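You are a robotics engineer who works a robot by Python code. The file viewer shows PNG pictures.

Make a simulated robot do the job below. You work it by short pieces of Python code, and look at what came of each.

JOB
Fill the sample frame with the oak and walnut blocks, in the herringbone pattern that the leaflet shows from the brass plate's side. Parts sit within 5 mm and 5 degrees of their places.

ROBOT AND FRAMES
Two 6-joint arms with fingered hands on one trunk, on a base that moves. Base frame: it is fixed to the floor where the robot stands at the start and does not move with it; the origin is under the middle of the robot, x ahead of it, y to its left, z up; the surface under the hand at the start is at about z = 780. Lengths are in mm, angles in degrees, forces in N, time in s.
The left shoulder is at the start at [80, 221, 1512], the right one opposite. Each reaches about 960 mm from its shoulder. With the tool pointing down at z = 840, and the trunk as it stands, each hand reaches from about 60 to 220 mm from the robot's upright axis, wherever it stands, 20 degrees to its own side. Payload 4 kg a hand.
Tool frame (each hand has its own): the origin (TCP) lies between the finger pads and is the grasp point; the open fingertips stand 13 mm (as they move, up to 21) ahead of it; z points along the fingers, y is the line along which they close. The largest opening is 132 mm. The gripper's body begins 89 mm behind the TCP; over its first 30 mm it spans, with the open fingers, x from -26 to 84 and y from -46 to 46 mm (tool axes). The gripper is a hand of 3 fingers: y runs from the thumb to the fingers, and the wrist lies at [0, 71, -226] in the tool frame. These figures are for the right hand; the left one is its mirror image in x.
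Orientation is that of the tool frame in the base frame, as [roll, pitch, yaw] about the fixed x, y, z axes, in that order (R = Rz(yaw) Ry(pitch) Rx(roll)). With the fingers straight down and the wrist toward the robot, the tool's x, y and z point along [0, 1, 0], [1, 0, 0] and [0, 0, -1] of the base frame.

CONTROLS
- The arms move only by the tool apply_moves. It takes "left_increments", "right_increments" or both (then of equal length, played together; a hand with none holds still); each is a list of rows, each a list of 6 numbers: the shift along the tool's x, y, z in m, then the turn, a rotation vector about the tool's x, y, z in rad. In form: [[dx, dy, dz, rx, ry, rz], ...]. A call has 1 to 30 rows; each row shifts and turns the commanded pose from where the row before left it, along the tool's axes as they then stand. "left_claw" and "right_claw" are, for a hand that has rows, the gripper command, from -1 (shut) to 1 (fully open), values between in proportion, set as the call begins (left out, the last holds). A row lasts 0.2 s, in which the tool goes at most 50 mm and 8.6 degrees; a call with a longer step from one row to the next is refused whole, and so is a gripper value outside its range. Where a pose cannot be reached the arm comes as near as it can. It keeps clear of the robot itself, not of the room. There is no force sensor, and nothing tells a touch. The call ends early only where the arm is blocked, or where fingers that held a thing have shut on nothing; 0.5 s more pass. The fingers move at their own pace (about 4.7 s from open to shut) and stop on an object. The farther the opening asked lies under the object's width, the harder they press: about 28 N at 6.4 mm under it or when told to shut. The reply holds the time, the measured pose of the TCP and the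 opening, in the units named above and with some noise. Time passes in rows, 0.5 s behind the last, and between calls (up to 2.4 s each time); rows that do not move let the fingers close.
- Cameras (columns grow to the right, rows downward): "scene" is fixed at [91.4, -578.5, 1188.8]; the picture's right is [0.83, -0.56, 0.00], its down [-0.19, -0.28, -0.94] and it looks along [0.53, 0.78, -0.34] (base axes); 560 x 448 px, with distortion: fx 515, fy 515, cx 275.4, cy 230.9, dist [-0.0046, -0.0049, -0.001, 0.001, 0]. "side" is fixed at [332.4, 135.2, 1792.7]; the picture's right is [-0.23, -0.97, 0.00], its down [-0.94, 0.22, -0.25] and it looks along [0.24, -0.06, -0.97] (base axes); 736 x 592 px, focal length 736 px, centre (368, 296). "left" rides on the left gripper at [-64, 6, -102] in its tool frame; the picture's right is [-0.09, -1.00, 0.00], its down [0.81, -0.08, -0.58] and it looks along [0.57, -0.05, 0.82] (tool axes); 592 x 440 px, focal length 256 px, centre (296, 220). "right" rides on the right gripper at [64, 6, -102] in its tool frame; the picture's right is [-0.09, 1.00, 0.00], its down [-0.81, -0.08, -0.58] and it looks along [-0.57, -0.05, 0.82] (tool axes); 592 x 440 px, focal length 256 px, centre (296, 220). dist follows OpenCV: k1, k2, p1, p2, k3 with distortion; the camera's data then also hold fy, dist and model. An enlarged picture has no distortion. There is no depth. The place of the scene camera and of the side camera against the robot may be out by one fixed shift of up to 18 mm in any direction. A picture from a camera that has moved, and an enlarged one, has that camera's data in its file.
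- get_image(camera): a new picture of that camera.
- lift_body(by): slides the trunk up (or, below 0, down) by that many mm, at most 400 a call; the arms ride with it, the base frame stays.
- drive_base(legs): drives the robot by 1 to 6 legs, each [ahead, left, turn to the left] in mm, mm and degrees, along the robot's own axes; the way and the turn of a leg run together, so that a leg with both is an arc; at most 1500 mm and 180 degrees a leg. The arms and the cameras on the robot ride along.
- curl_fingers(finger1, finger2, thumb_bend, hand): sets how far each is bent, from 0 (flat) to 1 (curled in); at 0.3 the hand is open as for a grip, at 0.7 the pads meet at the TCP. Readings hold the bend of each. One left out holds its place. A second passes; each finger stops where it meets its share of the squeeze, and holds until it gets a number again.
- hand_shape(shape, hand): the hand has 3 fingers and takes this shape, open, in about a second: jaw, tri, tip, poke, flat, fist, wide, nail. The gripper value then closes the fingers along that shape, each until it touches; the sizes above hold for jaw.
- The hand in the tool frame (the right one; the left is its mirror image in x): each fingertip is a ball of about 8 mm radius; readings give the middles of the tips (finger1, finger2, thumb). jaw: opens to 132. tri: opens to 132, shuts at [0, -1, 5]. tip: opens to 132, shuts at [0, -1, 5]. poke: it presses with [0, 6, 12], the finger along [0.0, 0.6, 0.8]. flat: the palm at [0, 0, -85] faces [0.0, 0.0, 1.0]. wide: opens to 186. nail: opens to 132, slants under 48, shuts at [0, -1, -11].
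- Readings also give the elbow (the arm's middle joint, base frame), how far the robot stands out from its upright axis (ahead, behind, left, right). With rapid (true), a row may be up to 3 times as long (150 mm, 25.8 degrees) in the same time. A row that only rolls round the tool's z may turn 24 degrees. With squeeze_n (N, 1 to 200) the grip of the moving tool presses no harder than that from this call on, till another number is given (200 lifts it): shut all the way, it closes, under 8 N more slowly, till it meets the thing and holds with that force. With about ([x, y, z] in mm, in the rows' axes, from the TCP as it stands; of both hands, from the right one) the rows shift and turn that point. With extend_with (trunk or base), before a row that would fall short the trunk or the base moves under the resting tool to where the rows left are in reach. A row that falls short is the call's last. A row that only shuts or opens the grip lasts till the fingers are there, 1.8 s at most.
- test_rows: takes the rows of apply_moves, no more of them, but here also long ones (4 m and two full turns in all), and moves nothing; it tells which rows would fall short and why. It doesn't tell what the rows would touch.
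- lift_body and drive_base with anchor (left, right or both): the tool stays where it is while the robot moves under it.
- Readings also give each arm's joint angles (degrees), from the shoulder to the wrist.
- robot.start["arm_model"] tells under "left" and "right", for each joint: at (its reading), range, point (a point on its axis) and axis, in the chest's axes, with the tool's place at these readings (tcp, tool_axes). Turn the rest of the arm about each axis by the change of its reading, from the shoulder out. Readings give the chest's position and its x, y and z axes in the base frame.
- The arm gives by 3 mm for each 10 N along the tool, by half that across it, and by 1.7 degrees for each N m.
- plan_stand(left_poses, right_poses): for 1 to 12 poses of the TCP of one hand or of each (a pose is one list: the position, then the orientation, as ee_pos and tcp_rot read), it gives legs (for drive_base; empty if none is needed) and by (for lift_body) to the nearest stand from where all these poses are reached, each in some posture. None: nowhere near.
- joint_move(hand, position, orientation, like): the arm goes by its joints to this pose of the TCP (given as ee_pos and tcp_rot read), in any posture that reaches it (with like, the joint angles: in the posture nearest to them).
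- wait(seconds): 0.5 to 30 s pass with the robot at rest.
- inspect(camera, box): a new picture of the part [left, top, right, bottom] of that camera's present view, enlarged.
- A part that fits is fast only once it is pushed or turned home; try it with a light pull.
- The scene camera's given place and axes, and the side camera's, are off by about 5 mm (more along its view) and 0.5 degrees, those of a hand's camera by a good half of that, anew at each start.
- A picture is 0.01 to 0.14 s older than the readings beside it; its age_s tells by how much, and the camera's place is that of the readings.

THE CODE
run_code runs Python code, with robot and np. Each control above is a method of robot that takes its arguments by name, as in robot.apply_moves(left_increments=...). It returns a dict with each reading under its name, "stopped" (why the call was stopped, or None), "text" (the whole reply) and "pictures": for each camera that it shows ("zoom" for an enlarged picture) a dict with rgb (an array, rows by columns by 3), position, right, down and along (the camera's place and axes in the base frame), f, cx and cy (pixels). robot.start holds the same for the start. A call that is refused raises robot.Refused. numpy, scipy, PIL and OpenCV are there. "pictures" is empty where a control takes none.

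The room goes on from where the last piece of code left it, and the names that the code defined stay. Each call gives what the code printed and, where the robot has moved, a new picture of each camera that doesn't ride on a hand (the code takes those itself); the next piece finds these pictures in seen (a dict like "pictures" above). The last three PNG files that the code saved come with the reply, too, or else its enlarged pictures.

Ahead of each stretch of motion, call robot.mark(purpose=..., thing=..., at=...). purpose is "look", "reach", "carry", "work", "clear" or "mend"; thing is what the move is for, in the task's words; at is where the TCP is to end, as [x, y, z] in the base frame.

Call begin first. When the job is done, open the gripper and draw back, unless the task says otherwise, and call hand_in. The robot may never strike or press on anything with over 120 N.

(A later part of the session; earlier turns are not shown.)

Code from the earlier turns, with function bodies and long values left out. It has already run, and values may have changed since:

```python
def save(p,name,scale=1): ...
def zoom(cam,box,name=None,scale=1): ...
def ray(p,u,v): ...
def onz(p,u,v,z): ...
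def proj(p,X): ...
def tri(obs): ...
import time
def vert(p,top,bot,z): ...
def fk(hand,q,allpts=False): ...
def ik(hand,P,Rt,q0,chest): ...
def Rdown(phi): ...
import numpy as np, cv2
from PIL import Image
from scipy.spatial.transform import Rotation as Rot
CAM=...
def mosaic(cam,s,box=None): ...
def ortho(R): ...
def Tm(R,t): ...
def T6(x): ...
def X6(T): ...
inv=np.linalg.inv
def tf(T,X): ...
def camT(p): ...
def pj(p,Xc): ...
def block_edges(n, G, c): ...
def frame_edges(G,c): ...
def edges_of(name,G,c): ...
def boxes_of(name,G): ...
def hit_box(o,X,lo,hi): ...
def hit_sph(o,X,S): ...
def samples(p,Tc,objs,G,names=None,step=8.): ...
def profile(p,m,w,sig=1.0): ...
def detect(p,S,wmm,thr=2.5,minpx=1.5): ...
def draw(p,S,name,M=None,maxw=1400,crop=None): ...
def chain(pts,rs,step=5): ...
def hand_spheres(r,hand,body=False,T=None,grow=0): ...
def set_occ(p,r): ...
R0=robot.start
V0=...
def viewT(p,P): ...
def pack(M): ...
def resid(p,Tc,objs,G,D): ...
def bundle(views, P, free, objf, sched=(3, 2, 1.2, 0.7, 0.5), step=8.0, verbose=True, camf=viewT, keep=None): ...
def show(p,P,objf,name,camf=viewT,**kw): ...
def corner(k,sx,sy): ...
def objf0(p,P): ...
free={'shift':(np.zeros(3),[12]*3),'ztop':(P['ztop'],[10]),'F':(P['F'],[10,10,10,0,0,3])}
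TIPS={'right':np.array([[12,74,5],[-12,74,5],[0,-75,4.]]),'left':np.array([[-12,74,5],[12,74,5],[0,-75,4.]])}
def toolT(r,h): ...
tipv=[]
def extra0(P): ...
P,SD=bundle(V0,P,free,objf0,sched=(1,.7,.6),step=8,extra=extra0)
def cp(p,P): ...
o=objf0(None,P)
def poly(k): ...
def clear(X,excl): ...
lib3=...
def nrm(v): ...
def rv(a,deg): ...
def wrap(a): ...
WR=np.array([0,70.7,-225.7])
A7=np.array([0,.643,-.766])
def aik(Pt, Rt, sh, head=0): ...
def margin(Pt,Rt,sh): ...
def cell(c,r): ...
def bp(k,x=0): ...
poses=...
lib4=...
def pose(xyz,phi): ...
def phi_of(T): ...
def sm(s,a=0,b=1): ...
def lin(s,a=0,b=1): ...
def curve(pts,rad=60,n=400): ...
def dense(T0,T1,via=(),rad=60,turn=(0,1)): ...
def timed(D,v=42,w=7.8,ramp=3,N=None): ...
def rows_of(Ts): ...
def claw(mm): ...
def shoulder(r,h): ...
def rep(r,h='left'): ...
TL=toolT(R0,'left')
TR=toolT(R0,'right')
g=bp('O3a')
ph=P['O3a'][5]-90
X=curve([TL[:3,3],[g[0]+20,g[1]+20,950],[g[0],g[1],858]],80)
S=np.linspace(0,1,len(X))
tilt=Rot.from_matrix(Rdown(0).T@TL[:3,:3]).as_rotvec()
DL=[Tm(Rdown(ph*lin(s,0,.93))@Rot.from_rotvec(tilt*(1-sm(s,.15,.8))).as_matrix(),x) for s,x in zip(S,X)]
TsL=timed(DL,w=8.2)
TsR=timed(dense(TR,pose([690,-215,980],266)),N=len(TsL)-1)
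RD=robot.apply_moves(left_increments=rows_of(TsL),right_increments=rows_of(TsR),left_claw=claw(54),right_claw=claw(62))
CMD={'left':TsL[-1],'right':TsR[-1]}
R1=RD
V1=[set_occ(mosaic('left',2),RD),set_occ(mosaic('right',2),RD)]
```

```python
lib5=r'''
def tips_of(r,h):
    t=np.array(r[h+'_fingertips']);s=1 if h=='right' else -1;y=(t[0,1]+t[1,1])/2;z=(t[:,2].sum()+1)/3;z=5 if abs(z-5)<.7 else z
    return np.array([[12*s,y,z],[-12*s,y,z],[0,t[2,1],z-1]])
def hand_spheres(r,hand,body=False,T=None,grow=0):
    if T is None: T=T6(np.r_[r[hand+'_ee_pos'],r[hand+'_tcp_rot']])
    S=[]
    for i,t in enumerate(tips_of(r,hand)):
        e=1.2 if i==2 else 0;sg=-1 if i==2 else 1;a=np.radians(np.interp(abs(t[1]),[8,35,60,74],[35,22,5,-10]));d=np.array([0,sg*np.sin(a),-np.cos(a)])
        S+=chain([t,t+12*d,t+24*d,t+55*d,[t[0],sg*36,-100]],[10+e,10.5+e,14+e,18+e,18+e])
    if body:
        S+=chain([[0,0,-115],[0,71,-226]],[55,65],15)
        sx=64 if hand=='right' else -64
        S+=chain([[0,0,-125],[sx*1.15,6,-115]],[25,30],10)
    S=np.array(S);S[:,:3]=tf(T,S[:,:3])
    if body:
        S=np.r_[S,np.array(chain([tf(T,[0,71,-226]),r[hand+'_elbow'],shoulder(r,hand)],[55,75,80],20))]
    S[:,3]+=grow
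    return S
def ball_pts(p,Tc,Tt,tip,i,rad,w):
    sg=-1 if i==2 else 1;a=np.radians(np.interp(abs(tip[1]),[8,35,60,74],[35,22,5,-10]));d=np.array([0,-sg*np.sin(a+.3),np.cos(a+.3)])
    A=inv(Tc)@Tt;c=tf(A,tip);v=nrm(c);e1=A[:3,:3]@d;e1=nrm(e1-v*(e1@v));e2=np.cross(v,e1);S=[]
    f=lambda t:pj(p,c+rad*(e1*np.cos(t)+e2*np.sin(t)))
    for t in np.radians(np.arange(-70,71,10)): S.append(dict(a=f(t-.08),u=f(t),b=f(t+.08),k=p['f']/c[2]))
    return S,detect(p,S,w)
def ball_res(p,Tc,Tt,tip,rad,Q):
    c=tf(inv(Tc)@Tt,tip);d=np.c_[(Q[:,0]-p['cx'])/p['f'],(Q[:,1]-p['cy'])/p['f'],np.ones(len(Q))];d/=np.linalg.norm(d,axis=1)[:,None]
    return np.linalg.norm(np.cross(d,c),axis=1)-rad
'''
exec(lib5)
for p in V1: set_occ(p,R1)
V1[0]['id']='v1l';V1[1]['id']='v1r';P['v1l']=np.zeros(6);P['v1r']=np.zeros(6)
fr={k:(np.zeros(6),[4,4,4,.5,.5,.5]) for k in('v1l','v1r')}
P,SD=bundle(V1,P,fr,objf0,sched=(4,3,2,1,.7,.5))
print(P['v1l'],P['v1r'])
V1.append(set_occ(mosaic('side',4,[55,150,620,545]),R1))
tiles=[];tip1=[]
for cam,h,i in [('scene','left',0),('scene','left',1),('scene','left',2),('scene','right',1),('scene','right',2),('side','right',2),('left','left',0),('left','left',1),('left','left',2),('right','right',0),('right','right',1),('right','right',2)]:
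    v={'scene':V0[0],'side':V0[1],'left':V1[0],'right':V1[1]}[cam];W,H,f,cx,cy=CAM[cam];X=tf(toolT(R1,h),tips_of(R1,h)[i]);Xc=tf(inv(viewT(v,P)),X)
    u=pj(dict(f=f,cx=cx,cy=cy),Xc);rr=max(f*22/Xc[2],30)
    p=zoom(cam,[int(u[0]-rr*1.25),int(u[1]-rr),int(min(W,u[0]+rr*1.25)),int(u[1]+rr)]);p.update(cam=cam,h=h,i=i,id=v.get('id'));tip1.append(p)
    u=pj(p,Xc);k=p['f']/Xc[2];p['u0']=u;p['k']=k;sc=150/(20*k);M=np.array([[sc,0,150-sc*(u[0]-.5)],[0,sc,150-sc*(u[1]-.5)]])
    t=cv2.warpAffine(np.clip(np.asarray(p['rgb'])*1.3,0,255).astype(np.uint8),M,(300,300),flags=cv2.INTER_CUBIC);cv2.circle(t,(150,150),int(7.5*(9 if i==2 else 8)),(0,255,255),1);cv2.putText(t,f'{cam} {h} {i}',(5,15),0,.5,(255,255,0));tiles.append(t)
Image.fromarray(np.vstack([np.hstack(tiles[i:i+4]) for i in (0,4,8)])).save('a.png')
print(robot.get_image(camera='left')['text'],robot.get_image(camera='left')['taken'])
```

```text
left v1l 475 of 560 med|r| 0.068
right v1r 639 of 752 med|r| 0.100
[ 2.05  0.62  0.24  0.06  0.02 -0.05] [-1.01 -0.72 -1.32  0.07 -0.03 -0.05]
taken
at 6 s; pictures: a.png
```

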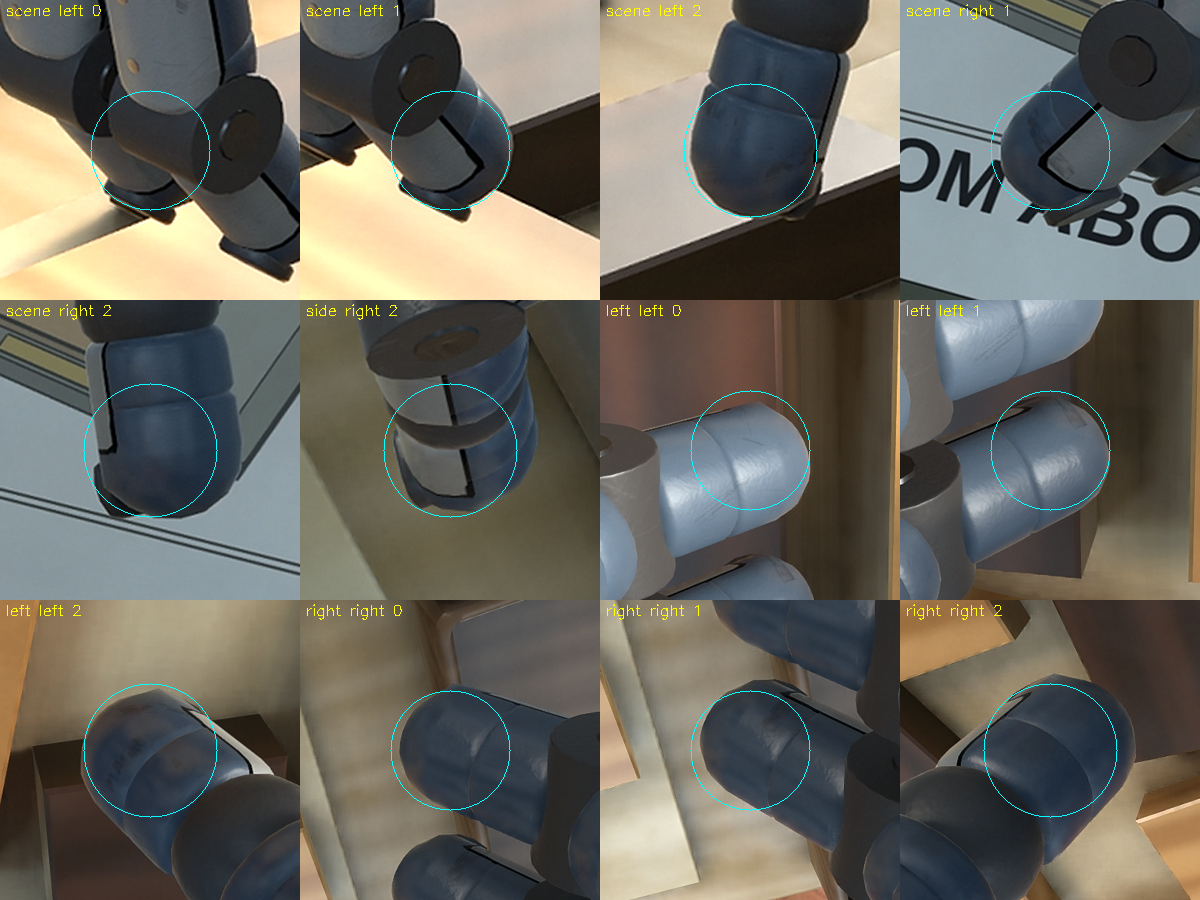

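```python
offs1=[None,(3,-5),(7,0),(10,-1),(21,-1),(18,-14),(-3,13),(-3,6),(-1,9),(10,-2),(10,-9),(17,-8)]
TP=[]
for p in tipv: p['r']=R0;p['t']='t0'+p['h'];p['tip']=TIPS[p['h']][p['i']];p['id']={'left':'v0l','right':'v0r'}.get(p['cam']);p['sd']=.6;TP.append(p)
for p,o_ in zip(tip1,offs1):
    if o_ is None: continue
    p['q']=p['u0']+np.array(o_)/7.5*p['k'];p['r']=R1;p['t']='t1'+p['h'];p['tip']=tips_of(R1,p['h'])[p['i']];p['sd']=.3;TP.append(p)
MOUNT0={'left':T6([-64,6,-102,-35.07,0.06,-95.3]),'right':T6([64,6,-102,-35.07,-.06,95.3])}
V0[2]['t']='t0right';V0[3]['t']='t0left';V1[0]['t']='t1left';V1[1]['t']='t1right'
def corrW(T,x): return Tm(Rot.from_euler('xyz',x[3:],degrees=True).as_matrix()@T[:3,:3],T[:3,3]+x[:3])
def trueT(r,h,x): return corrW(toolT(r,h),x)
def viewT2(p,P):
    c=p['cam']
    if c in('scene','side'):
        if 'T0' not in p: p['T0']=camT(p)
        return Tm(np.eye(3),P['shift'])@p['T0']@T6(P['cam_'+c])
    return trueT(p['r'],c,P[p['t']])@MOUNT0[c]@T6(P['m_'+c])
def wdiff(A,B): return np.r_[A[:3,3]-B[:3,3],Rot.from_matrix(A[:3,:3]@B[:3,:3].T).as_euler('xyz',degrees=True)]
Pold=dict(P)
for h,v0,v1 in(('left',V0[3],V1[0]),('right',V0[2],V1[1])):
    Tt=toolT(R0,h)@T6(Pold['t0'+h]);M=inv(Tt)@viewT(v0,Pold);P['m_'+h]=X6(inv(MOUNT0[h])@M)
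    P['t0'+h]=wdiff(Tt,toolT(R0,h));P['t1'+h]=wdiff(viewT(v1,Pold)@inv(M),toolT(R1,h))
    free.pop('cam_'+h,None);free['m_'+h]=(np.zeros(6),[3,3,4,.3,.3,.3])
    for t in('t0','t1'): free[t+h]=(np.zeros(6),[1.2,1.2,.7,.1,.1,.1])
def extra1(P): return np.concatenate([(pj(p,tf(inv(viewT2(p,P))@trueT(p['r'],p['h'],P[p['t']]),p['tip']))-p['q'])/p['k']/p['sd'] for p in TP])
P,SD=bundle(V0+V1,P,free,objf0,sched=(1,.7,.5),camf=viewT2,extra=extra1)
for k in SD: print(k,P[k],SD.get(k))
print(extra1(P))
for h,v0,v1,T0_ in(('left',V0[3],V1[0],TL),('right',V0[2],V1[1],TR)):
    print(h,'cam-derived minus reading',wdiff(camT(v0)@inv(MOUNT0[h]),toolT(R0,h)),wdiff(camT(v1)@inv(MOUNT0[h]),toolT(R1,h)))
    print('  motion error',wdiff(trueT(R1,h,P['t1'+h]),trueT(R0,h,P['t0'+h])@inv(T0_)@CMD[h]))
def onx(h,u,v,sc,x):
    M=MOUNT0[h]@T6(P['m_'+h]);d=M[:3,:3]@[(u/sc-296)/256,(v/sc-220)/256,1];return M[:3,3]+d*(x-M[0,3])/d[0]
s_=1100/592
print('L 34.7',onx('left',316,301,s_,-22),onx('left',171,383,s_,-23.5),'thumb',onx('left',889,494,s_,-13),onx('left',732,424,s_,0))
print('R 39.4',onx('right',805,315,s_,22),onx('right',953,411,s_,23.5),'thumb',onx('right',163,533,s_,13),onx('right',335,441,s_,0))
print('L 74',onx('left',150,240,1.5,-22),onx('left',104,315,1.5,-23.5),'thumb',onx('left',732,403,1.5,-13))
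print('R 74',onx('right',744,251,1.5,22),onx('right',797,336,1.5,23.5),'thumb',onx('right',130,428,1.5,13))
```

```text
scene  1050 of 1142 med|r| 0.047
side  913 of 1172 med|r| 0.041
right  431 of 468 med|r| 0.031
left  84 of 93 med|r| 0.042
left v1l 478 of 563 med|r| 0.062
right v1r 637 of 750 med|r| 0.095
side  839 of 982 med|r| 0.042
shift [4.56 4.29 5.21] [2.4  2.54 2.63]
ztop [808.1] [0.38]
F [508.97 345.15 801.6    0.     0.     9.99] [0.82 0.65 0.39 0.08]
W3a [450.83  11.69 811.09   0.     0.   -83.1 ] [0.61 0.66 0.1 ]
O3a [517.68  22.45 811.09   0.     0.   -81.36] [0.6  0.62 0.09]
W2a [586.29 115.72 811.09   0.     0.     6.36] [0.64 0.6  0.11]
O3b [643.38 -13.99 811.09   0.     0.   -79.5 ] [0.6  0.59 0.09]
O2 [694.73  62.52 811.09   0.     0.   -81.83] [0.61 0.6  0.11]
O1a [718.45 -60.73 811.09   0.     0.   -75.23] [0.6  0.6  0.17]
W1a [585.64 -20.42 811.09   0.     0.   -66.41] [0.6 0.6 0.2]
W2b [ 628.84 -130.99  811.09    0.      0.      3.99] [0.61 0.59 0.1 ]
W3b [ 664.72 -188.02  811.09    0.      0.     10.48] [0.64 0.6  0.09]
O3c [ 546.88 -179.66  811.09    0.      0.    -77.41] [0.63 0.61 0.09]
W1b [ 480.77 -185.21  811.09    0.      0.    -82.53] [0.64 0.64 0.14]
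O1b [ 466.64 -105.04  811.09    0.      0.    -92.65] [0.61 0.65 0.15]
cam_scene [-0.85  1.24  3.99  0.4  -0.05  0.05] [2.2  2.45 2.7  0.01 0.08 0.03]
cam_side [ 0.86 -1.15 -4.85  0.01 -0.31  0.08] [2.45 2.2  2.68 0.04 0.04 0.08]
G [ 47.52   0.99  18.06 120.64 142.     9.78   0.63] [0.03 0.01 0.05 0.08 0.09 0.09 0.07]
t0left [-1.43  1.65  0.53 -0.03  0.04 -0.03] [0.73 0.66 0.41 0.08 0.08 0.07]
t0right [ 0.18  0.46 -0.7  -0.02 -0.07 -0.1 ] [0.63 0.61 0.38 0.08 0.07 0.07]
m_left [ 0.67  3.19  0.83  0.07  0.13 -0.26] [0.27 0.22 0.19 0.08 0.09 0.08]
t1left [-0.39 -0.44  0.2  -0.03  0.08  0.04] [0.61 0.64 0.38 0.08 0.08 0.07]
m_right [ 0.81 -0.92  5.06 -0.2   0.15  0.22] [0.22 0.22 0.18 0.08 0.08 0.08]
t1right [ 0.99 -1.04 -0.01  0.08 -0.    0.01] [0.66 0.61 0.38 0.07 0.08 0.07]
[-0.06  0.1   1.2   0.33 -0.73  0.41  0.06  0.5  -0.55  0.3  -0.19 -0.14 -0.02 -0.57  1.52 -0.39 -2.65 -0.05 -1.46 -0.97  0.96 -0.06 -0.73  0.55  0.7   1.35
 -0.68 -0.47  2.45  1.14 -2.05  0.62 -2.17  1.89  0.68 -1.7   0.52  1.35 -0.68  0.2   2.   -1.67  1.8   1.74 -2.47  0.98]
left cam-derived minus reading [-2.33  0.82  0.02 -0.11  0.03 -0.09] [-0.1  -1.43  0.19 -0.08  0.02 -0.03]
  motion error [-1.84 -0.52  1.43  0.01 -0.06  0.08]
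right cam-derived minus reading [-1.17  1.58 -0.18 -0.01  0.   -0.09] [ 0.87 -1.76 -0.35  0.15  0.02 -0.01]
  motion error [-3.6  -0.85  1.64  0.09  0.07  0.01]
L 34.7 [-22.    45.61 -17.87] [-23.5   51.03 -50.39] thumb [-13.   -52.74 -50.06] [  0.   -42.85 -15.88]
R 39.4 [ 22.    49.15 -17.96] [ 23.5   52.61 -50.2 ] thumb [ 13.   -53.93 -51.46] [  0.   -46.68 -15.46]
L 74 [-22.    67.23 -21.29] [-23.5   54.71 -52.68] thumb [-13.   -55.07 -50.96]
R 74 [ 22.    67.95 -20.27] [ 23.5   55.56 -51.67] thumb [ 13.   -54.63 -50.89]
at 6 s; pictures: none, as the robot has not moved
```

```python
lib6=r'''
def MT(h): return MOUNT0[h]@T6(P['m_'+h])
def camf(p,Q):
    c=p['cam']
    if c in('scene','side'): return FIX[c]
    return corrW(p['Tg'],Q['tool'])@MT(c)
def fit(views,h=None,move=(),full=(),sched=(3,2,1.2,.7,.5),tool_sd=(3,3,3,.3,.3,.3),verbose=True,step=6.,msd=(3,3,0,0,0,2),hsd=(3,3,3,2,2,2),hide=(),commit=True):
    """W: world poses; HELD[h]=(name, pose in tool); TT[h]: true tool pose"""
    Q={'G':P['G'],'tool':np.zeros(6),'held':np.zeros(6)};fr={}
    if h: fr['tool']=(np.zeros(6),tool_sd)
    for k in move: Q[k]=np.zeros(6);fr[k]=(np.zeros(6),msd)
    for k in full: Q[k]=np.zeros(6);fr[k]=(np.zeros(6),(3,3,3,3,3,2))
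    hd=HELD.get(h)
    if hd: fr['held']=(np.zeros(6),hsd)
    for p in views:
        if h: p['Tg']=TT[h]
    def objf(p,Q):
        o={k:(corrW(T,Q[k]) if k in Q else T) for k,T in W_.items() if k not in hide}
        if hd: o[hd[0]]=corrW(p['Tg'],Q['tool'])@hd[1]@T6(Q['held'])
        return o
    Q,SD=bundle(views,Q,fr,objf,sched=sched,camf=camf,verbose=verbose,step=step,keep=lambda p,m:m['k']>(p['f']/420 if p['cam'] in('left','right') else 0))
    for p in views: p['S']=samples(p,camf(p,Q),objf(p,Q),Q['G'],None,step);p['Tc']=camf(p,Q)
    if verbose:
        for k in SD: print('  ',k,Q[k],'sd',SD[k])
    if commit:
        o=objf(views[0],Q)
        for k in (*move,*full): W_[k]=o[k]
        if hd: HELD[h]=(hd[0],hd[1]@T6(Q['held']))
        if h:
            TT[h]=corrW(TT[h],Q['tool'])
            if verbose: print('   true tool',X6(TT[h]),'minus reading',wdiff(TT[h],toolT(RD,h)))
    return Q
def shot(cam,s=2,box=None): return set_occ(mosaic(cam,s,box),RD)
def pic(p,name,**kw): draw(p,p['S'],name,p['M'],**{'maxw':1000,**kw})
def run(hT,claws={},quiet=False,**kw):
    global RD
    a={}
    for h,Ts in hT.items(): a[h+'_increments']=rows_of(Ts)
    for h,mm in claws.items(): a[h+'_claw']=claw(mm)
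    RD=robot.apply_moves(**a,**kw)
    for h,Ts in hT.items():
        TT[h]=Ts[-1]
        if RD['stopped'] or np.linalg.norm(toolT(RD,h)[:3,3]-Ts[-1][:3,3])>7: print('!!! off aim',wdiff(toolT(RD,h),Ts[-1]));TT[h]=toolT(RD,h)
        if not quiet or RD['stopped']: rep(RD,h)
    return RD
def mark(purpose,thing,T): robot.mark(purpose=purpose,thing=thing,at=[round(float(x),1) for x in T[:3,3]])
def shiftT(T,d): T=T.copy();T[:3,3]+=d;return T
def yaw_of(T): return np.degrees(np.arctan2(T[1,0],T[0,0]))
'''
exec(lib6)
FIX={'scene':viewT2(V0[0],P),'side':viewT2(V0[1],P)}
W_=objf0(None,P);HELD={};TT={h:trueT(R1,h,P['t1'+h]) for h in('left','right')}
ZT=P['ztop'][0]
B=W_['O3a'];ph=yaw_of(B)-90
print('gap',[ -tf(inv(B),tf(W_['W3a'],[x,23.7,0]))[1]-23.7 for x in(-12,12)])
# finger balls 9.6 mm from the block's face
T1=pose(tf(B,[0,-23.7-9.6+34.7,17]),ph)
run({'left':timed(dense(TT['left'],T1),v=20,ramp=2)})
p=shot('left');fit([p],'left');pic(p,'a.png')
print(X6(inv(B)@TT['left']))
```

```text
gap [np.float64(19.956493266672044), np.float64(20.687814243557103)]
t 7.5 stopped None base [0.2, 2.2, 0.1] chest z 1511.5
left [520.2, 21.4, 824.8] [180.0, 0.0, -81.5] gap 53.3 tips [[-12.7, 34.7, 5.5], [11.9, 34.8, 5.1], [-0.3, -35.3, 4.2]] q [-29.7, 8.3, 0.0, 72.2, -30.8, -51.2, -128.4]
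["left joints allow a turn about the tool's z of: [20.0, -320.0]"]
left  557 of 648 med|r| 0.055
   tool [ 1.07 -0.88  0.17  0.02  0.05 -0.11] sd [0.04 0.04 0.06 0.02 0.03 0.01]
   true tool [520.13  21.79 825.27 179.95   0.03 -81.46] minus reading [-0.07  0.39  0.47  0.02  0.05  0.04]
[  1.03   2.32  17.17 179.95   0.03  -0.11]
at 8 s; pictures: scene, side, a.png
```

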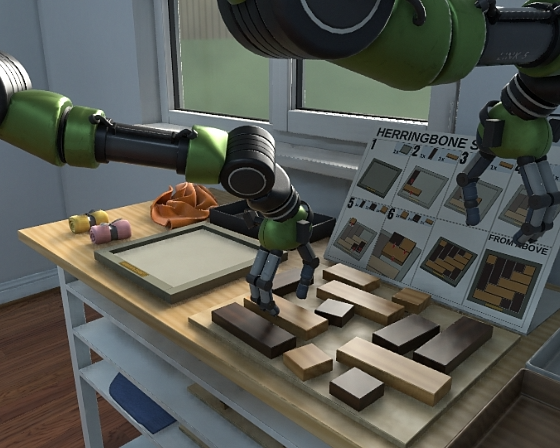

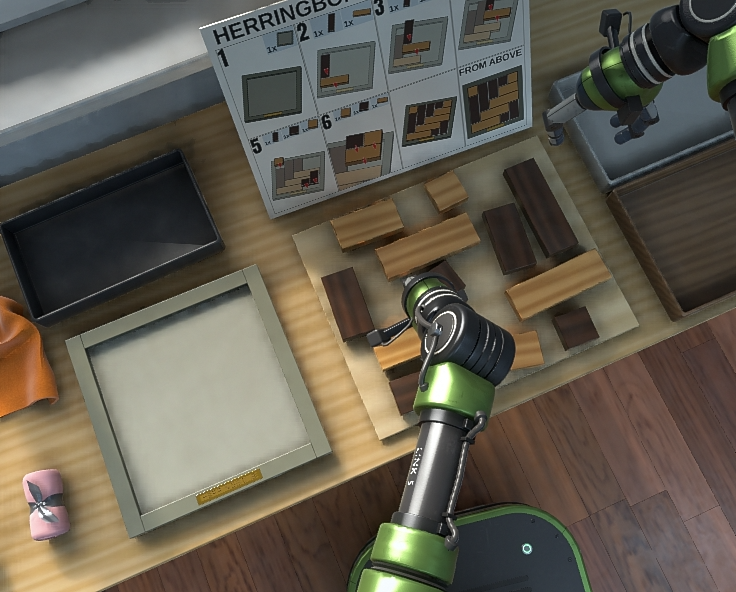

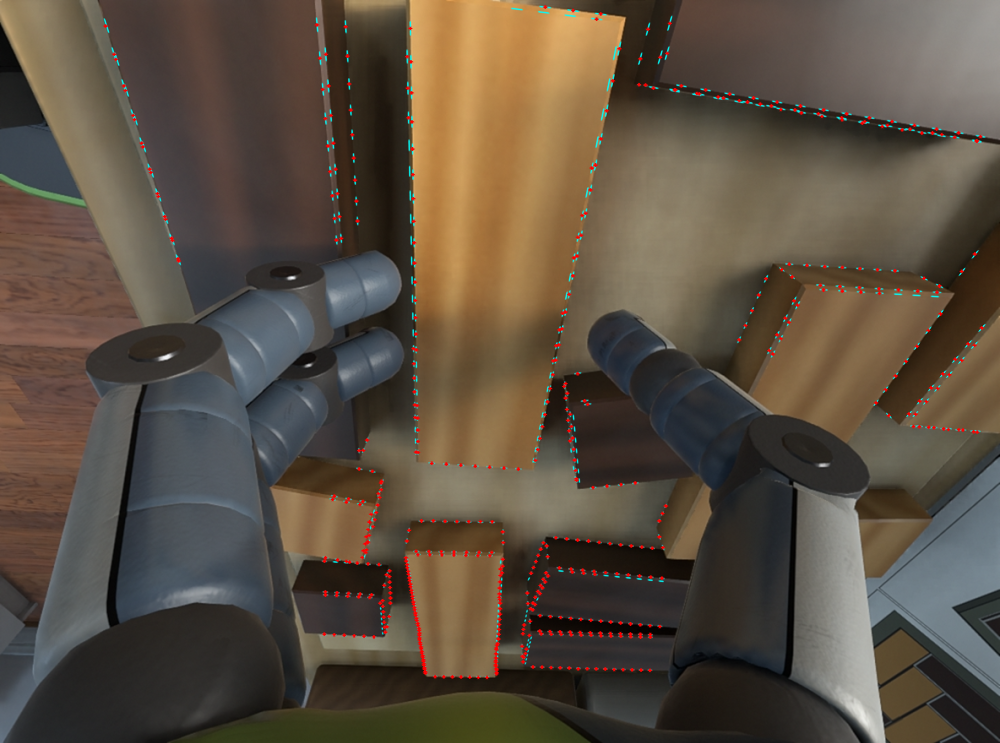

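```python
LOG=[]
def Z(T,n=1): return [T]*(n+1)
T1=pose(tf(B,[0.5,2.6,0]),ph)
run({'left':timed(dense(TT['left'],T1,[tf(B,[0.6,2.1,5])],3),v=7,ramp=1.5)})
p=shot('left');fit([p],'left',move=['O3a','W3a']);print(X6(inv(W_['O3a'])@TT['left']))
pic(p,'a.png',maxw=800)
```

```text
t 8.6 stopped None base [0.2, 2.2, 0.1] chest z 1511.5
left [521.6, 22.7, 810.1] [180.0, 0.1, -81.5] gap 53.7 tips [[-12.7, 34.7, 5.5], [11.9, 34.8, 5.1], [-0.3, -35.3, 4.2]] q [-29.5, 9.2, 0.0, 68.0, -32.1, -48.3, -126.5]
["left joints allow a turn about the tool's z of: [20.0, -110.0]"]
left  509 of 598 med|r| 0.047
   tool [ 1.05  0.62  0.67  0.02 -0.01 -0.11] sd [0.08 0.05 0.07 0.02 0.03 0.03]
   O3a [ 0.19 -0.04  0.    0.    0.    0.02] sd [0.09 0.14 0.07]
   W3a [-0.03 -0.01  0.    0.    0.    0.02] sd [0.14 1.04 0.12]
   true tool [ 521.38   22.97  808.76 -179.99    0.02  -81.47] minus reading [-0.22  0.27 -1.34 -0.08 -0.02  0.03]
[  -0.02    3.55    0.67 -179.99    0.02   -0.13]
at 9 s; pictures: scene, side, a.png
```

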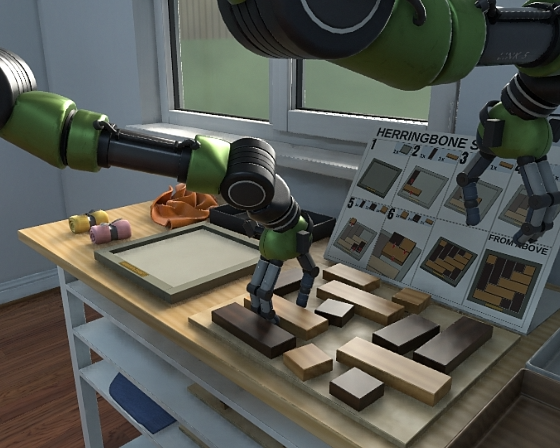

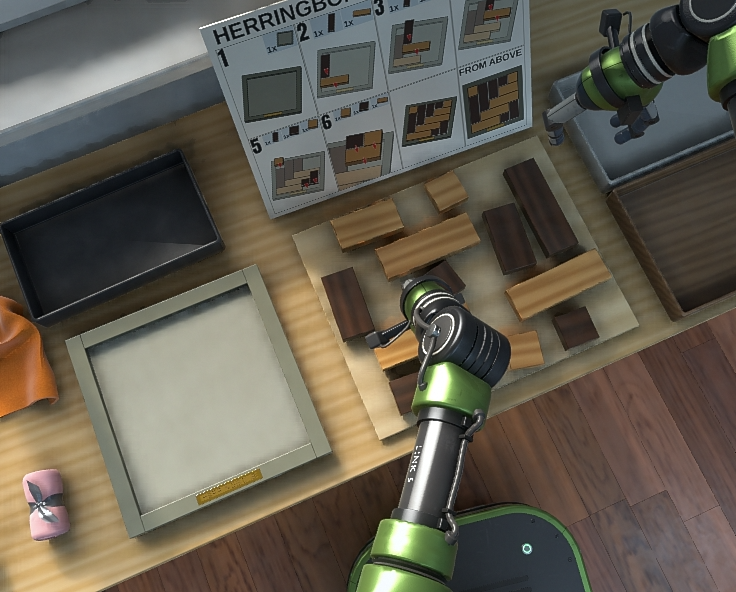

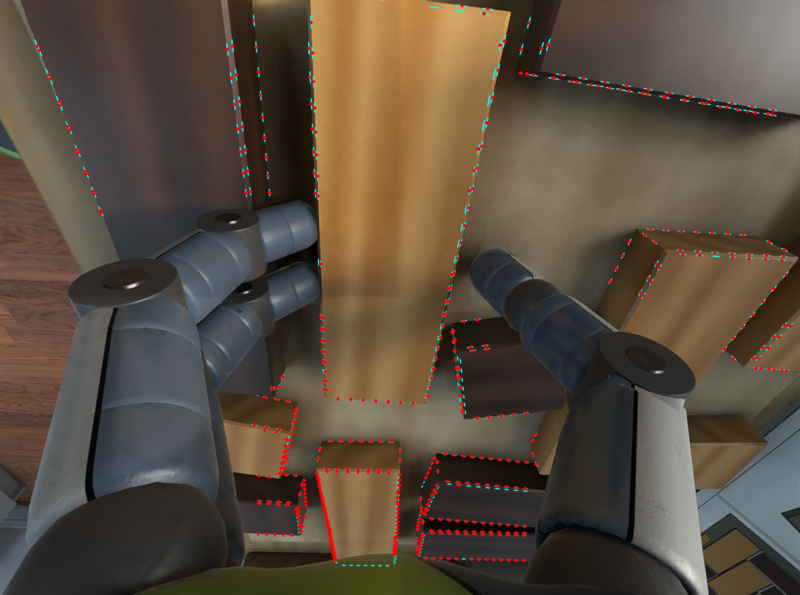

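```python
run({'left':Z(TT['left'])},{'left':0},squeeze_n=14)
HELD['left']=('O3a',inv(TT['left'])@W_.pop('O3a'))
p=shot('left');fit([p],'left',move=['W3a']);print(X6(HELD['left'][1]))
pic(p,'a.png',maxw=800)
def around(cam,X,rr=40):
    W,H,f,cx,cy=CAM[cam];u=pj(dict(f=f,cx=cx,cy=cy),tf(inv(FIX[cam]),X));return [int(max(0,u[0]-rr*1.25)),int(max(0,u[1]-rr)),int(min(W,u[0]+rr*1.25)),int(min(H,u[1]+rr))]
zoom('scene',around('scene',TT['left'][:3,3]),'b.png',1.4);
```

```text
t 10.0 stopped None base [0.2, 2.2, 0.1] chest z 1511.5
left [521.1, 22.2, 807.6] [180.0, 0.0, -81.5] gap 44.1 tips [[-11.7, 30.3, 4.4], [12.5, 29.9, 5.6], [0.1, -28.9, 3.5]] q [-29.5, 9.3, 0.0, 67.8, -32.2, -48.2, -126.4]
["left joints allow a turn about the tool's z of: [20.0, -110.0]"]
left  470 of 573 med|r| 0.053
   tool [-0.07  0.3  -1.12 -0.02  0.03  0.04] sd [0.08 0.06 0.08 0.03 0.03 0.03]
   W3a [-0.05 -0.15  0.    0.    0.   -0.01] sd [0.14 1.5  0.22]
   held [-0.25  2.71  0.68  0.91 -0.93  0.09] sd [0.17 0.1  0.23 0.74 0.24 0.08]
   true tool [521.31  23.27 807.64 179.98   0.01 -81.43] minus reading [0.21 1.07 0.04 0.   0.02 0.07]
[  -0.23    0.85   -0.01 -179.1     0.95   -0.22]
at 10 s; pictures: scene, side, a.png, b.png
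```

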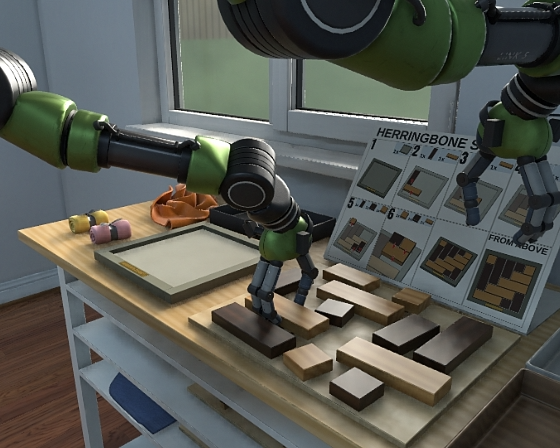

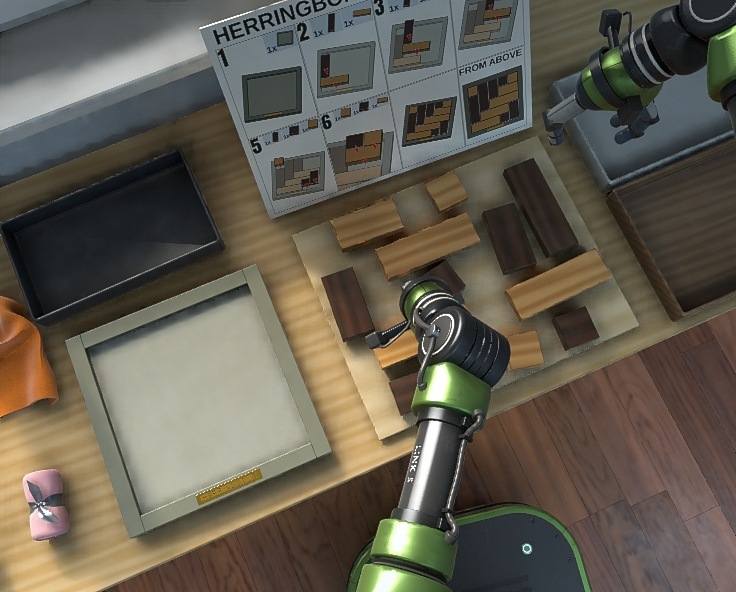

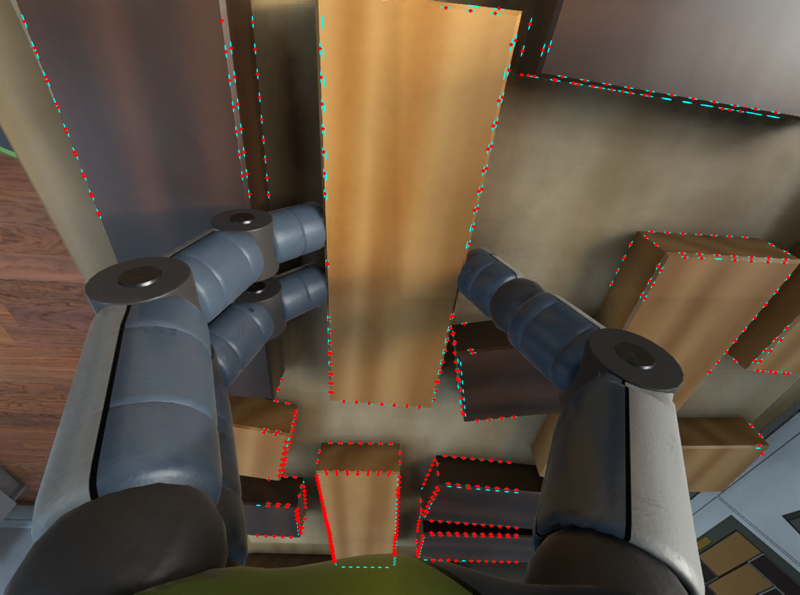

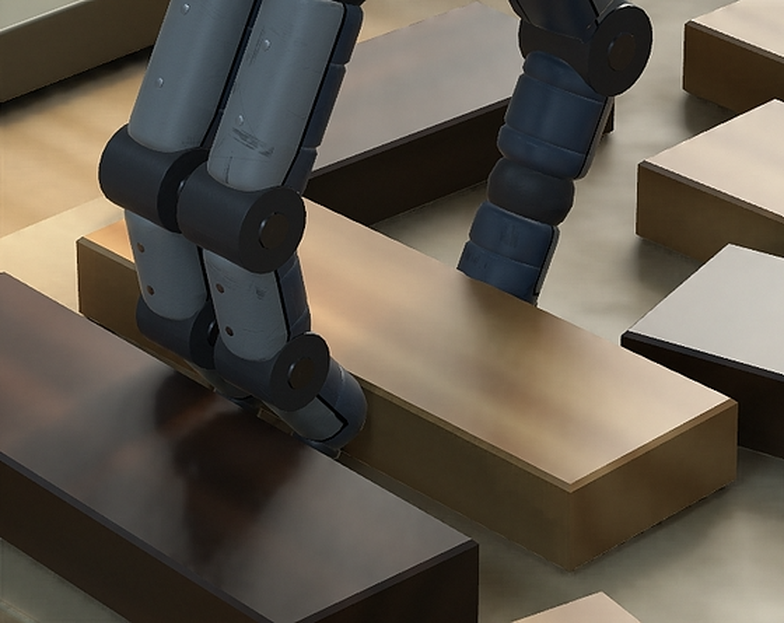

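```python
lib7=r'''
def cands(p,S,wmm,K=7,thr=1.2):
    D=np.zeros((len(S),K));Wt=np.zeros((len(S),K))
    for j,m in enumerate(S):
        w=max(wmm*m['k'],3);ds,g,v=profile(p,m,w,sig=.8);m['q']=m['u'];m['g']=0
        pk=np.where((g[1:-1]>g[:-2])&(g[1:-1]>=g[2:])&(g[1:-1]>thr)&(np.abs(ds[1:-1])<=w))[0]+1
        pk=[i for i in pk[np.argsort(-g[pk])] if g[np.abs(ds-ds[i])<3.6].max()<6*g[i]][:K]
        for c,i in enumerate(pk):
            D[j,c]=(ds[i]+.25*(g[i-1]-g[i+1])/(g[i-1]-2*g[i]+g[i+1]))/m['k'];Wt[j,c]=g[i]/(g[i]+4)
    return D,Wt
def bundle2(views,P,free,objf,sched=(4,2),step=6.,verbose=True,camf=None,keep=None,tries=25):
    rng=np.random.default_rng(0);P={k:np.array(v,float) for k,v in P.items()}
    idx=[(k,np.where(np.array(s)>0)[0]) for k,(m,s) in free.items()]
    mu=np.concatenate([np.array(free[k][0],float)[i] for k,i in idx]);sg=np.concatenate([np.array(free[k][1],float)[i] for k,i in idx])
    grp=np.concatenate([[n]*len(i) for n,(k,i) in enumerate(idx)]);isrot=np.concatenate([i>2 for k,i in idx])
    def put(x):
        j=0
        for k,i in idx: P[k][i]=x[j:j+len(i)];j+=len(i)
    x=np.concatenate([P[k][i] for k,i in idx]);lam=1.5
    for w in (sched[0]+1,2):
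        put(x);Ss=[[m for m in samples(p,camf(p,P),objf(p,P),P['G'],p.get('names'),step) if not keep or keep(p,m)] for p in views]
        DW=[cands(p,S,w) for p,S in zip(views,Ss)];D=np.concatenate([a for a,b in DW]);Wt=np.concatenate([b for a,b in DW]);Ds=[pack(S) for S in Ss]
        def f(x): put(x);return np.concatenate([resid(p,camf(p,P),objf(p,P),P['G'],d) for p,d in zip(views,Ds)])
        J=np.stack([f(x+.01*e)/.01 for e in np.eye(len(x))],1);x0=x.copy();ar=np.arange(len(D))
        def em(x,ss):
            for s in ss:
                E=Wt*np.exp(-.5*((D-(J@(x-x0))[:,None])/s)**2);c=E.argmax(1);ww=E[ar,c]/s**2;d=D[ar,c]
                H=(J.T*ww)@J+lam*np.diag(1/sg**2);x=x0+np.linalg.solve(H,J.T@(ww*d)+lam*(mu-x0)/sg**2)
            E=Wt*np.exp(-.5*((D-(J@(x-x0))[:,None])/.16)**2)
            return x,E.max(1).sum()-lam*.5*(((x-mu)/sg)**2).sum(),H,E
        fine=[.5,.4,.3,.3,.22,.22,.16,.16,.16,.16]
        best=max([em(x,fine),em(x,[w/2]*4+[w/3]*4+[.7]*3+fine)],key=lambda a:a[1])
        for t in range(tries):
            for gi in range(len(idx)):
                xx=best[0]+(grp==gi)*rng.normal(size=len(x))*np.minimum(np.where(isrot,.7,1.),sg*.5)*rng.choice([.5,1,1.5])
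                c=em(xx,fine[rng.integers(0,3):])
                if c[1]>best[1]: best=c
        x,sc,H,E=best
    put(x);sd=np.sqrt(np.diag(np.linalg.inv(H)));SD={k:sd[grp==n] for n,(k,i) in enumerate(idx)};j=0;c=E.argmax(1);r=D[ar,c]-J@(x-x0)
    for p,S in zip(views,Ss):
        M=[];cnt={}
        for m in S:
            ok=abs(r[j])<.3 and Wt[j,c[j]]>0;cnt.setdefault(m['o'],[0,0]);cnt[m['o']][1]+=1
            if ok: m['q']=m['u']+D[j,c[j]]*m['k']*m['n'];m['r']=r[j];M.append(m);cnt[m['o']][0]+=1
            j+=1
        p['M']=M
        if verbose: print(p['cam'],' '.join(f'{k}:{a}/{b}' for k,(a,b) in cnt.items() if k in free or k=='F'),'all',len(M),'/',len(S),'med %.3f'%np.median([abs(m['r']) for m in M] or [0]))
    return P,SD
'''
exec(lib7);lib6=lib6.replace("Q,SD=bundle(views","Q,SD=bundle2(views");exec(lib6)
def bbox(cam,X,m=8):
    W,H,f,cx,cy=CAM[cam];u=pj(dict(f=f,cx=cx,cy=cy),tf(inv(FIX[cam]),X));return [*(u.min(0)-m),*(u.max(0)+m)]
def hbox(h): return tf(TT[h]@HELD[h][1],[[x,y,z] for x in(-75,75) for y in(-28,28) for z in(3,-22)])
t0=time.time()
fit([p],'left',move=['W3a'],commit=False);print(time.time()-t0)
p3=shot('left',3,[100,0,490,440]);ps=shot('scene',4,bbox('scene',hbox('left')))
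fit([p3],'left',move=['W3a'],commit=False)
fit([p3,ps],'left',move=['W3a']);print(X6(HELD['left'][1]),X6(TT['left']@HELD['left'][1]),time.time()-t0)
pic(p3,'a.png');pic(ps,'b.png',maxw=800)
```

```text
left W3a:42/42 all 477 / 574 med 0.044
   tool [ 0.    0.01  0.   -0.    0.   -0.  ] sd [0.04 0.03 0.04 0.01 0.01 0.01]
   W3a [ 0.   -0.08  0.    0.    0.   -0.02] sd [0.07 0.82 0.12]
   held [ 0.28 -0.25  0.94  0.24  0.95  0.25] sd [0.08 0.05 0.09 0.42 0.09 0.03]
0.346942663192749
left W3a:25/25 all 418 / 485 med 0.029
   tool [ 0.02 -0.02 -0.01 -0.    0.   -0.01] sd [0.04 0.03 0.06 0.02 0.02 0.01]
   W3a [0.03 0.17 0.   0.   0.   0.01] sd [0.07 1.01 0.15]
   held [ 0.27 -0.26  0.91  0.29  0.92  0.23] sd [0.07 0.05 0.08 0.4  0.09 0.03]
left W3a:25/25 all 419 / 486 med 0.029
scene W3a:72/75 all 213 / 222 med 0.029
   tool [ 0.03 -0.02 -0.01 -0.    0.   -0.01] sd [0.03 0.03 0.05 0.02 0.02 0.01]
   W3a [0.07 0.22 0.   0.   0.   0.04] sd [0.03 0.07 0.04]
   held [ 0.27 -0.26  0.91  0.25  0.92  0.23] sd [0.05 0.02 0.06 0.1  0.05 0.03]
   true tool [521.35  23.25 807.63 179.98   0.   -81.45] minus reading [0.25 1.05 0.03 0.   0.02 0.05]
[   0.02    1.12   -0.92 -178.85    0.03   -0.46] [520.24  23.07 808.55   1.13  -0.03 -80.98] 6.144815683364868
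at 10 s; pictures: a.png, b.png
```

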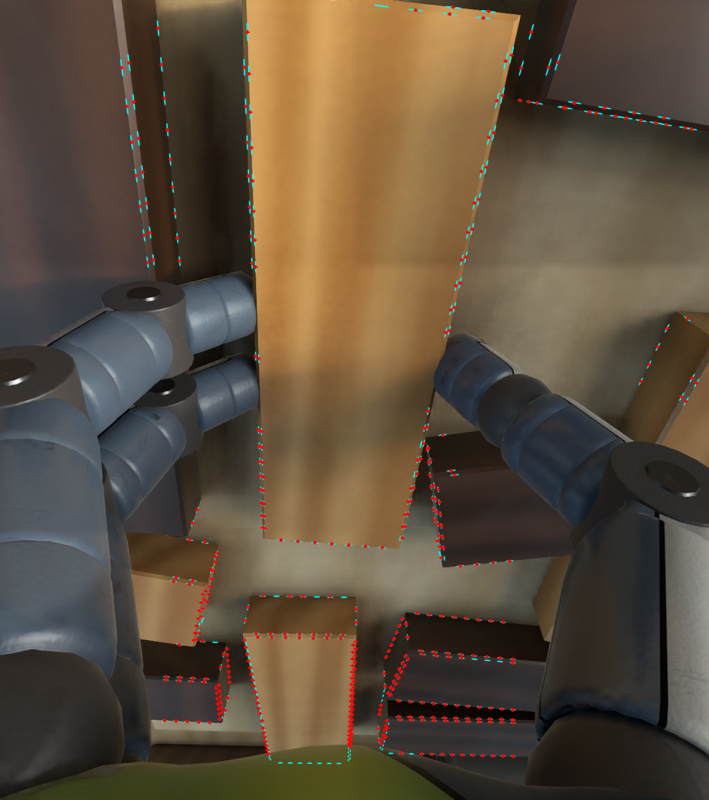

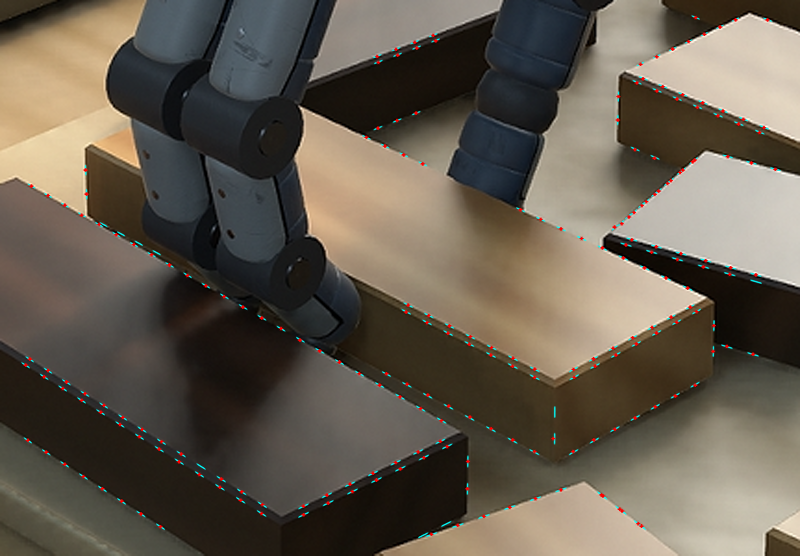

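```python
FZ=10.2  # top of a seated block over the rim (to be measured)
def slot(c,r,yaw): return W_['F']@T6([48*(r-2),48*(2-c),FZ,0,0,yaw])
tg=slot(1,0,-90)
for z in (865,815): print(aik(np.r_[tg[:2,3],z],Rdown(190),np.array([104,366,1508])))
T1=pose([420,165,868],188.5)
Ts=timed(dense(TT['left'],T1,[TT['left'][:3,3]+[0,0,60]],35),v=35)
tr=robot.test_rows(left_increments=rows_of(Ts));print(len(Ts),tr['text'],tr.keys())
mark("carry","long oak block",tg)
run({'left':Ts})
p=shot('left');fit([p],'left',sched=(5,));print(X6(HELD['left'][1]));pic(p,'a.png',maxw=800)
```

```text
(array([  -0.62,  -22.48,    0.  ,  109.23,   -9.2 ,  -47.81, -165.62]), np.float64(477.6881419404564))
(array([  -0.62,  -20.73,    0.  ,   99.44,  -10.65,  -39.9 , -163.62]), np.float64(521.9348244278452))
11 every row is in reach
left fingertips at the last pose, as now bent (base frame): [[387.0, 172.0, 863.0], [390.0, 148.0, 863.0], [447.0, 169.0, 865.0]] dict_keys(['stopped', 'text', 'every row is in reach', 'left fingertips at the last pose, as now bent (base frame)', 'pictures'])
t 12.6 stopped None base [0.2, 2.2, 0.1] chest z 1511.0
left [417.6, 164.1, 869.0] [180.0, 0.0, -81.4] gap 43.3 tips [[-11.7, 30.3, 4.4], [12.5, 29.9, 5.6], [-0.2, -29.4, 3.9]] q [-14.2, -16.3, 0.0, 104.9, -18.4, -52.2, -150.7]
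["left joints allow a turn about the tool's z of: [10.0, -100.0]"]
left F:52/70 all 450 / 677 med 0.068
   tool [-3.33 -0.36  1.28 -0.04  0.03  0.04] sd [0.07 0.04 0.08 0.01 0.02 0.01]
   held [ 0.03  0.02 -0.38  0.14 -0.08 -0.03] sd [0.08 0.04 0.08 0.36 0.09 0.03]
   true tool [416.67 164.64 869.28 179.97  -0.04 -81.46] minus reading [-0.93  0.54  0.28 -0.04  0.03 -0.06]
[   0.05    1.1    -0.54 -178.72    0.11   -0.43]
at 13 s; pictures: scene, side, a.png
```

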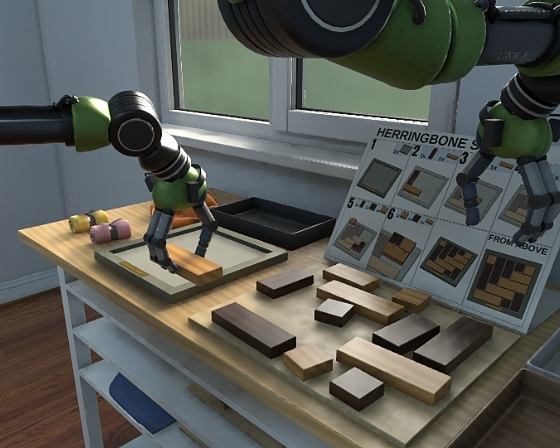

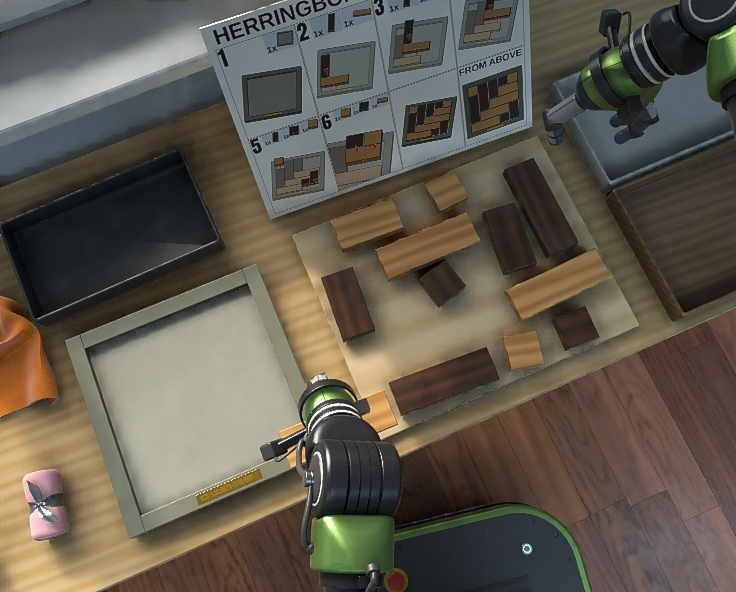

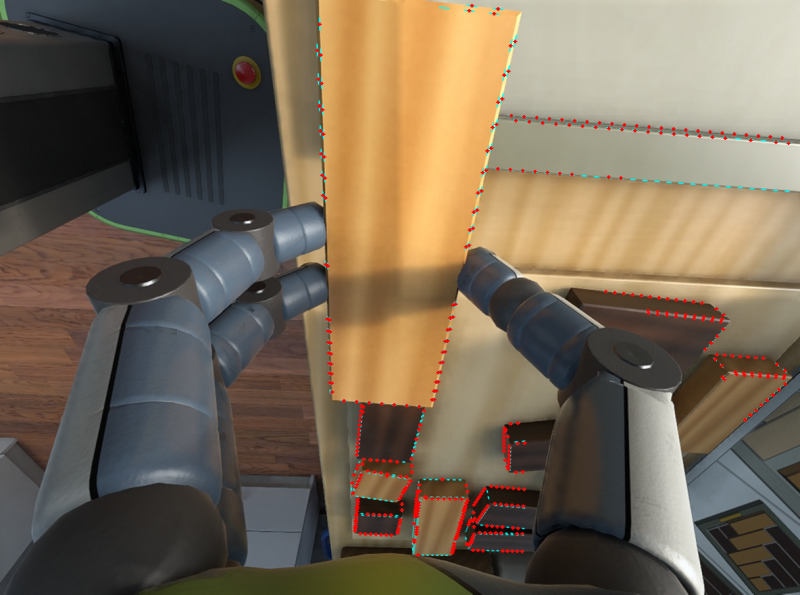

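```python
RD=robot.drive_base(legs=[[42,134,4]],anchor='right');rep(RD,'both')
for h in TT: TT[h]=toolT(RD,h)
p=shot('left');ps=shot('scene',4,[90,218,295,310]);fit([p,ps],'left',sched=(5,));print(X6(HELD['left'][1]));pic(p,'a.png',maxw=800)
print(shoulder(RD,'left'),shoulder(RD,'right'),aik(tg[:3,3],Rdown(190),shoulder(RD,'left')))
```

```text
t 16.1 stopped None base [36.9, 136.3, 3.7] chest z 1511.4
left [441.9, 324.6, 870.1] [-180.0, -0.1, -77.7] gap 42.9 tips [[-11.7, 30.3, 4.4], [12.5, 29.9, 5.6], [-0.2, -29.4, 3.9]] q [-14.2, -16.3, 0.0, 104.9, -18.4, -52.2, -150.7]
right [682.3, -220.0, 981.7] [-180.0, 0.0, -4.1] gap 61.2 tips [[12.4, 39.5, 4.7], [-11.8, 39.3, 5.5], [-0.1, -40.2, 3.8]] q [24.8, 33.5, 0.0, 60.8, 39.4, -104.0, 79.6]
left F:86/110 all 423 / 638 med 0.053
scene F:296/361 all 411 / 499 med 0.059
   tool [-0.68  0.65 -0.93  0.06 -0.01 -0.04] sd [0.03 0.05 0.04 0.01 0.01 0.01]
   held [ 0.01  0.37 -0.12 -0.32  0.1   0.01] sd [0.05 0.02 0.06 0.09 0.04 0.02]
   true tool [ 441.22  325.25  869.17 -179.97   -0.04  -77.74] minus reading [-0.68  0.65 -0.93  0.06 -0.01 -0.04]
[   0.06    0.72   -0.43 -179.04    0.01   -0.45]
[  99.51  358.87 1511.47] [ 128.38  -82.2  1511.07] (array([   1.12,  -19.76,    0.  ,   97.58,   -9.13,  -38.73, -166.03]), np.float64(529.919242399453))
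at 16 s; pictures: scene, side, a.png
```

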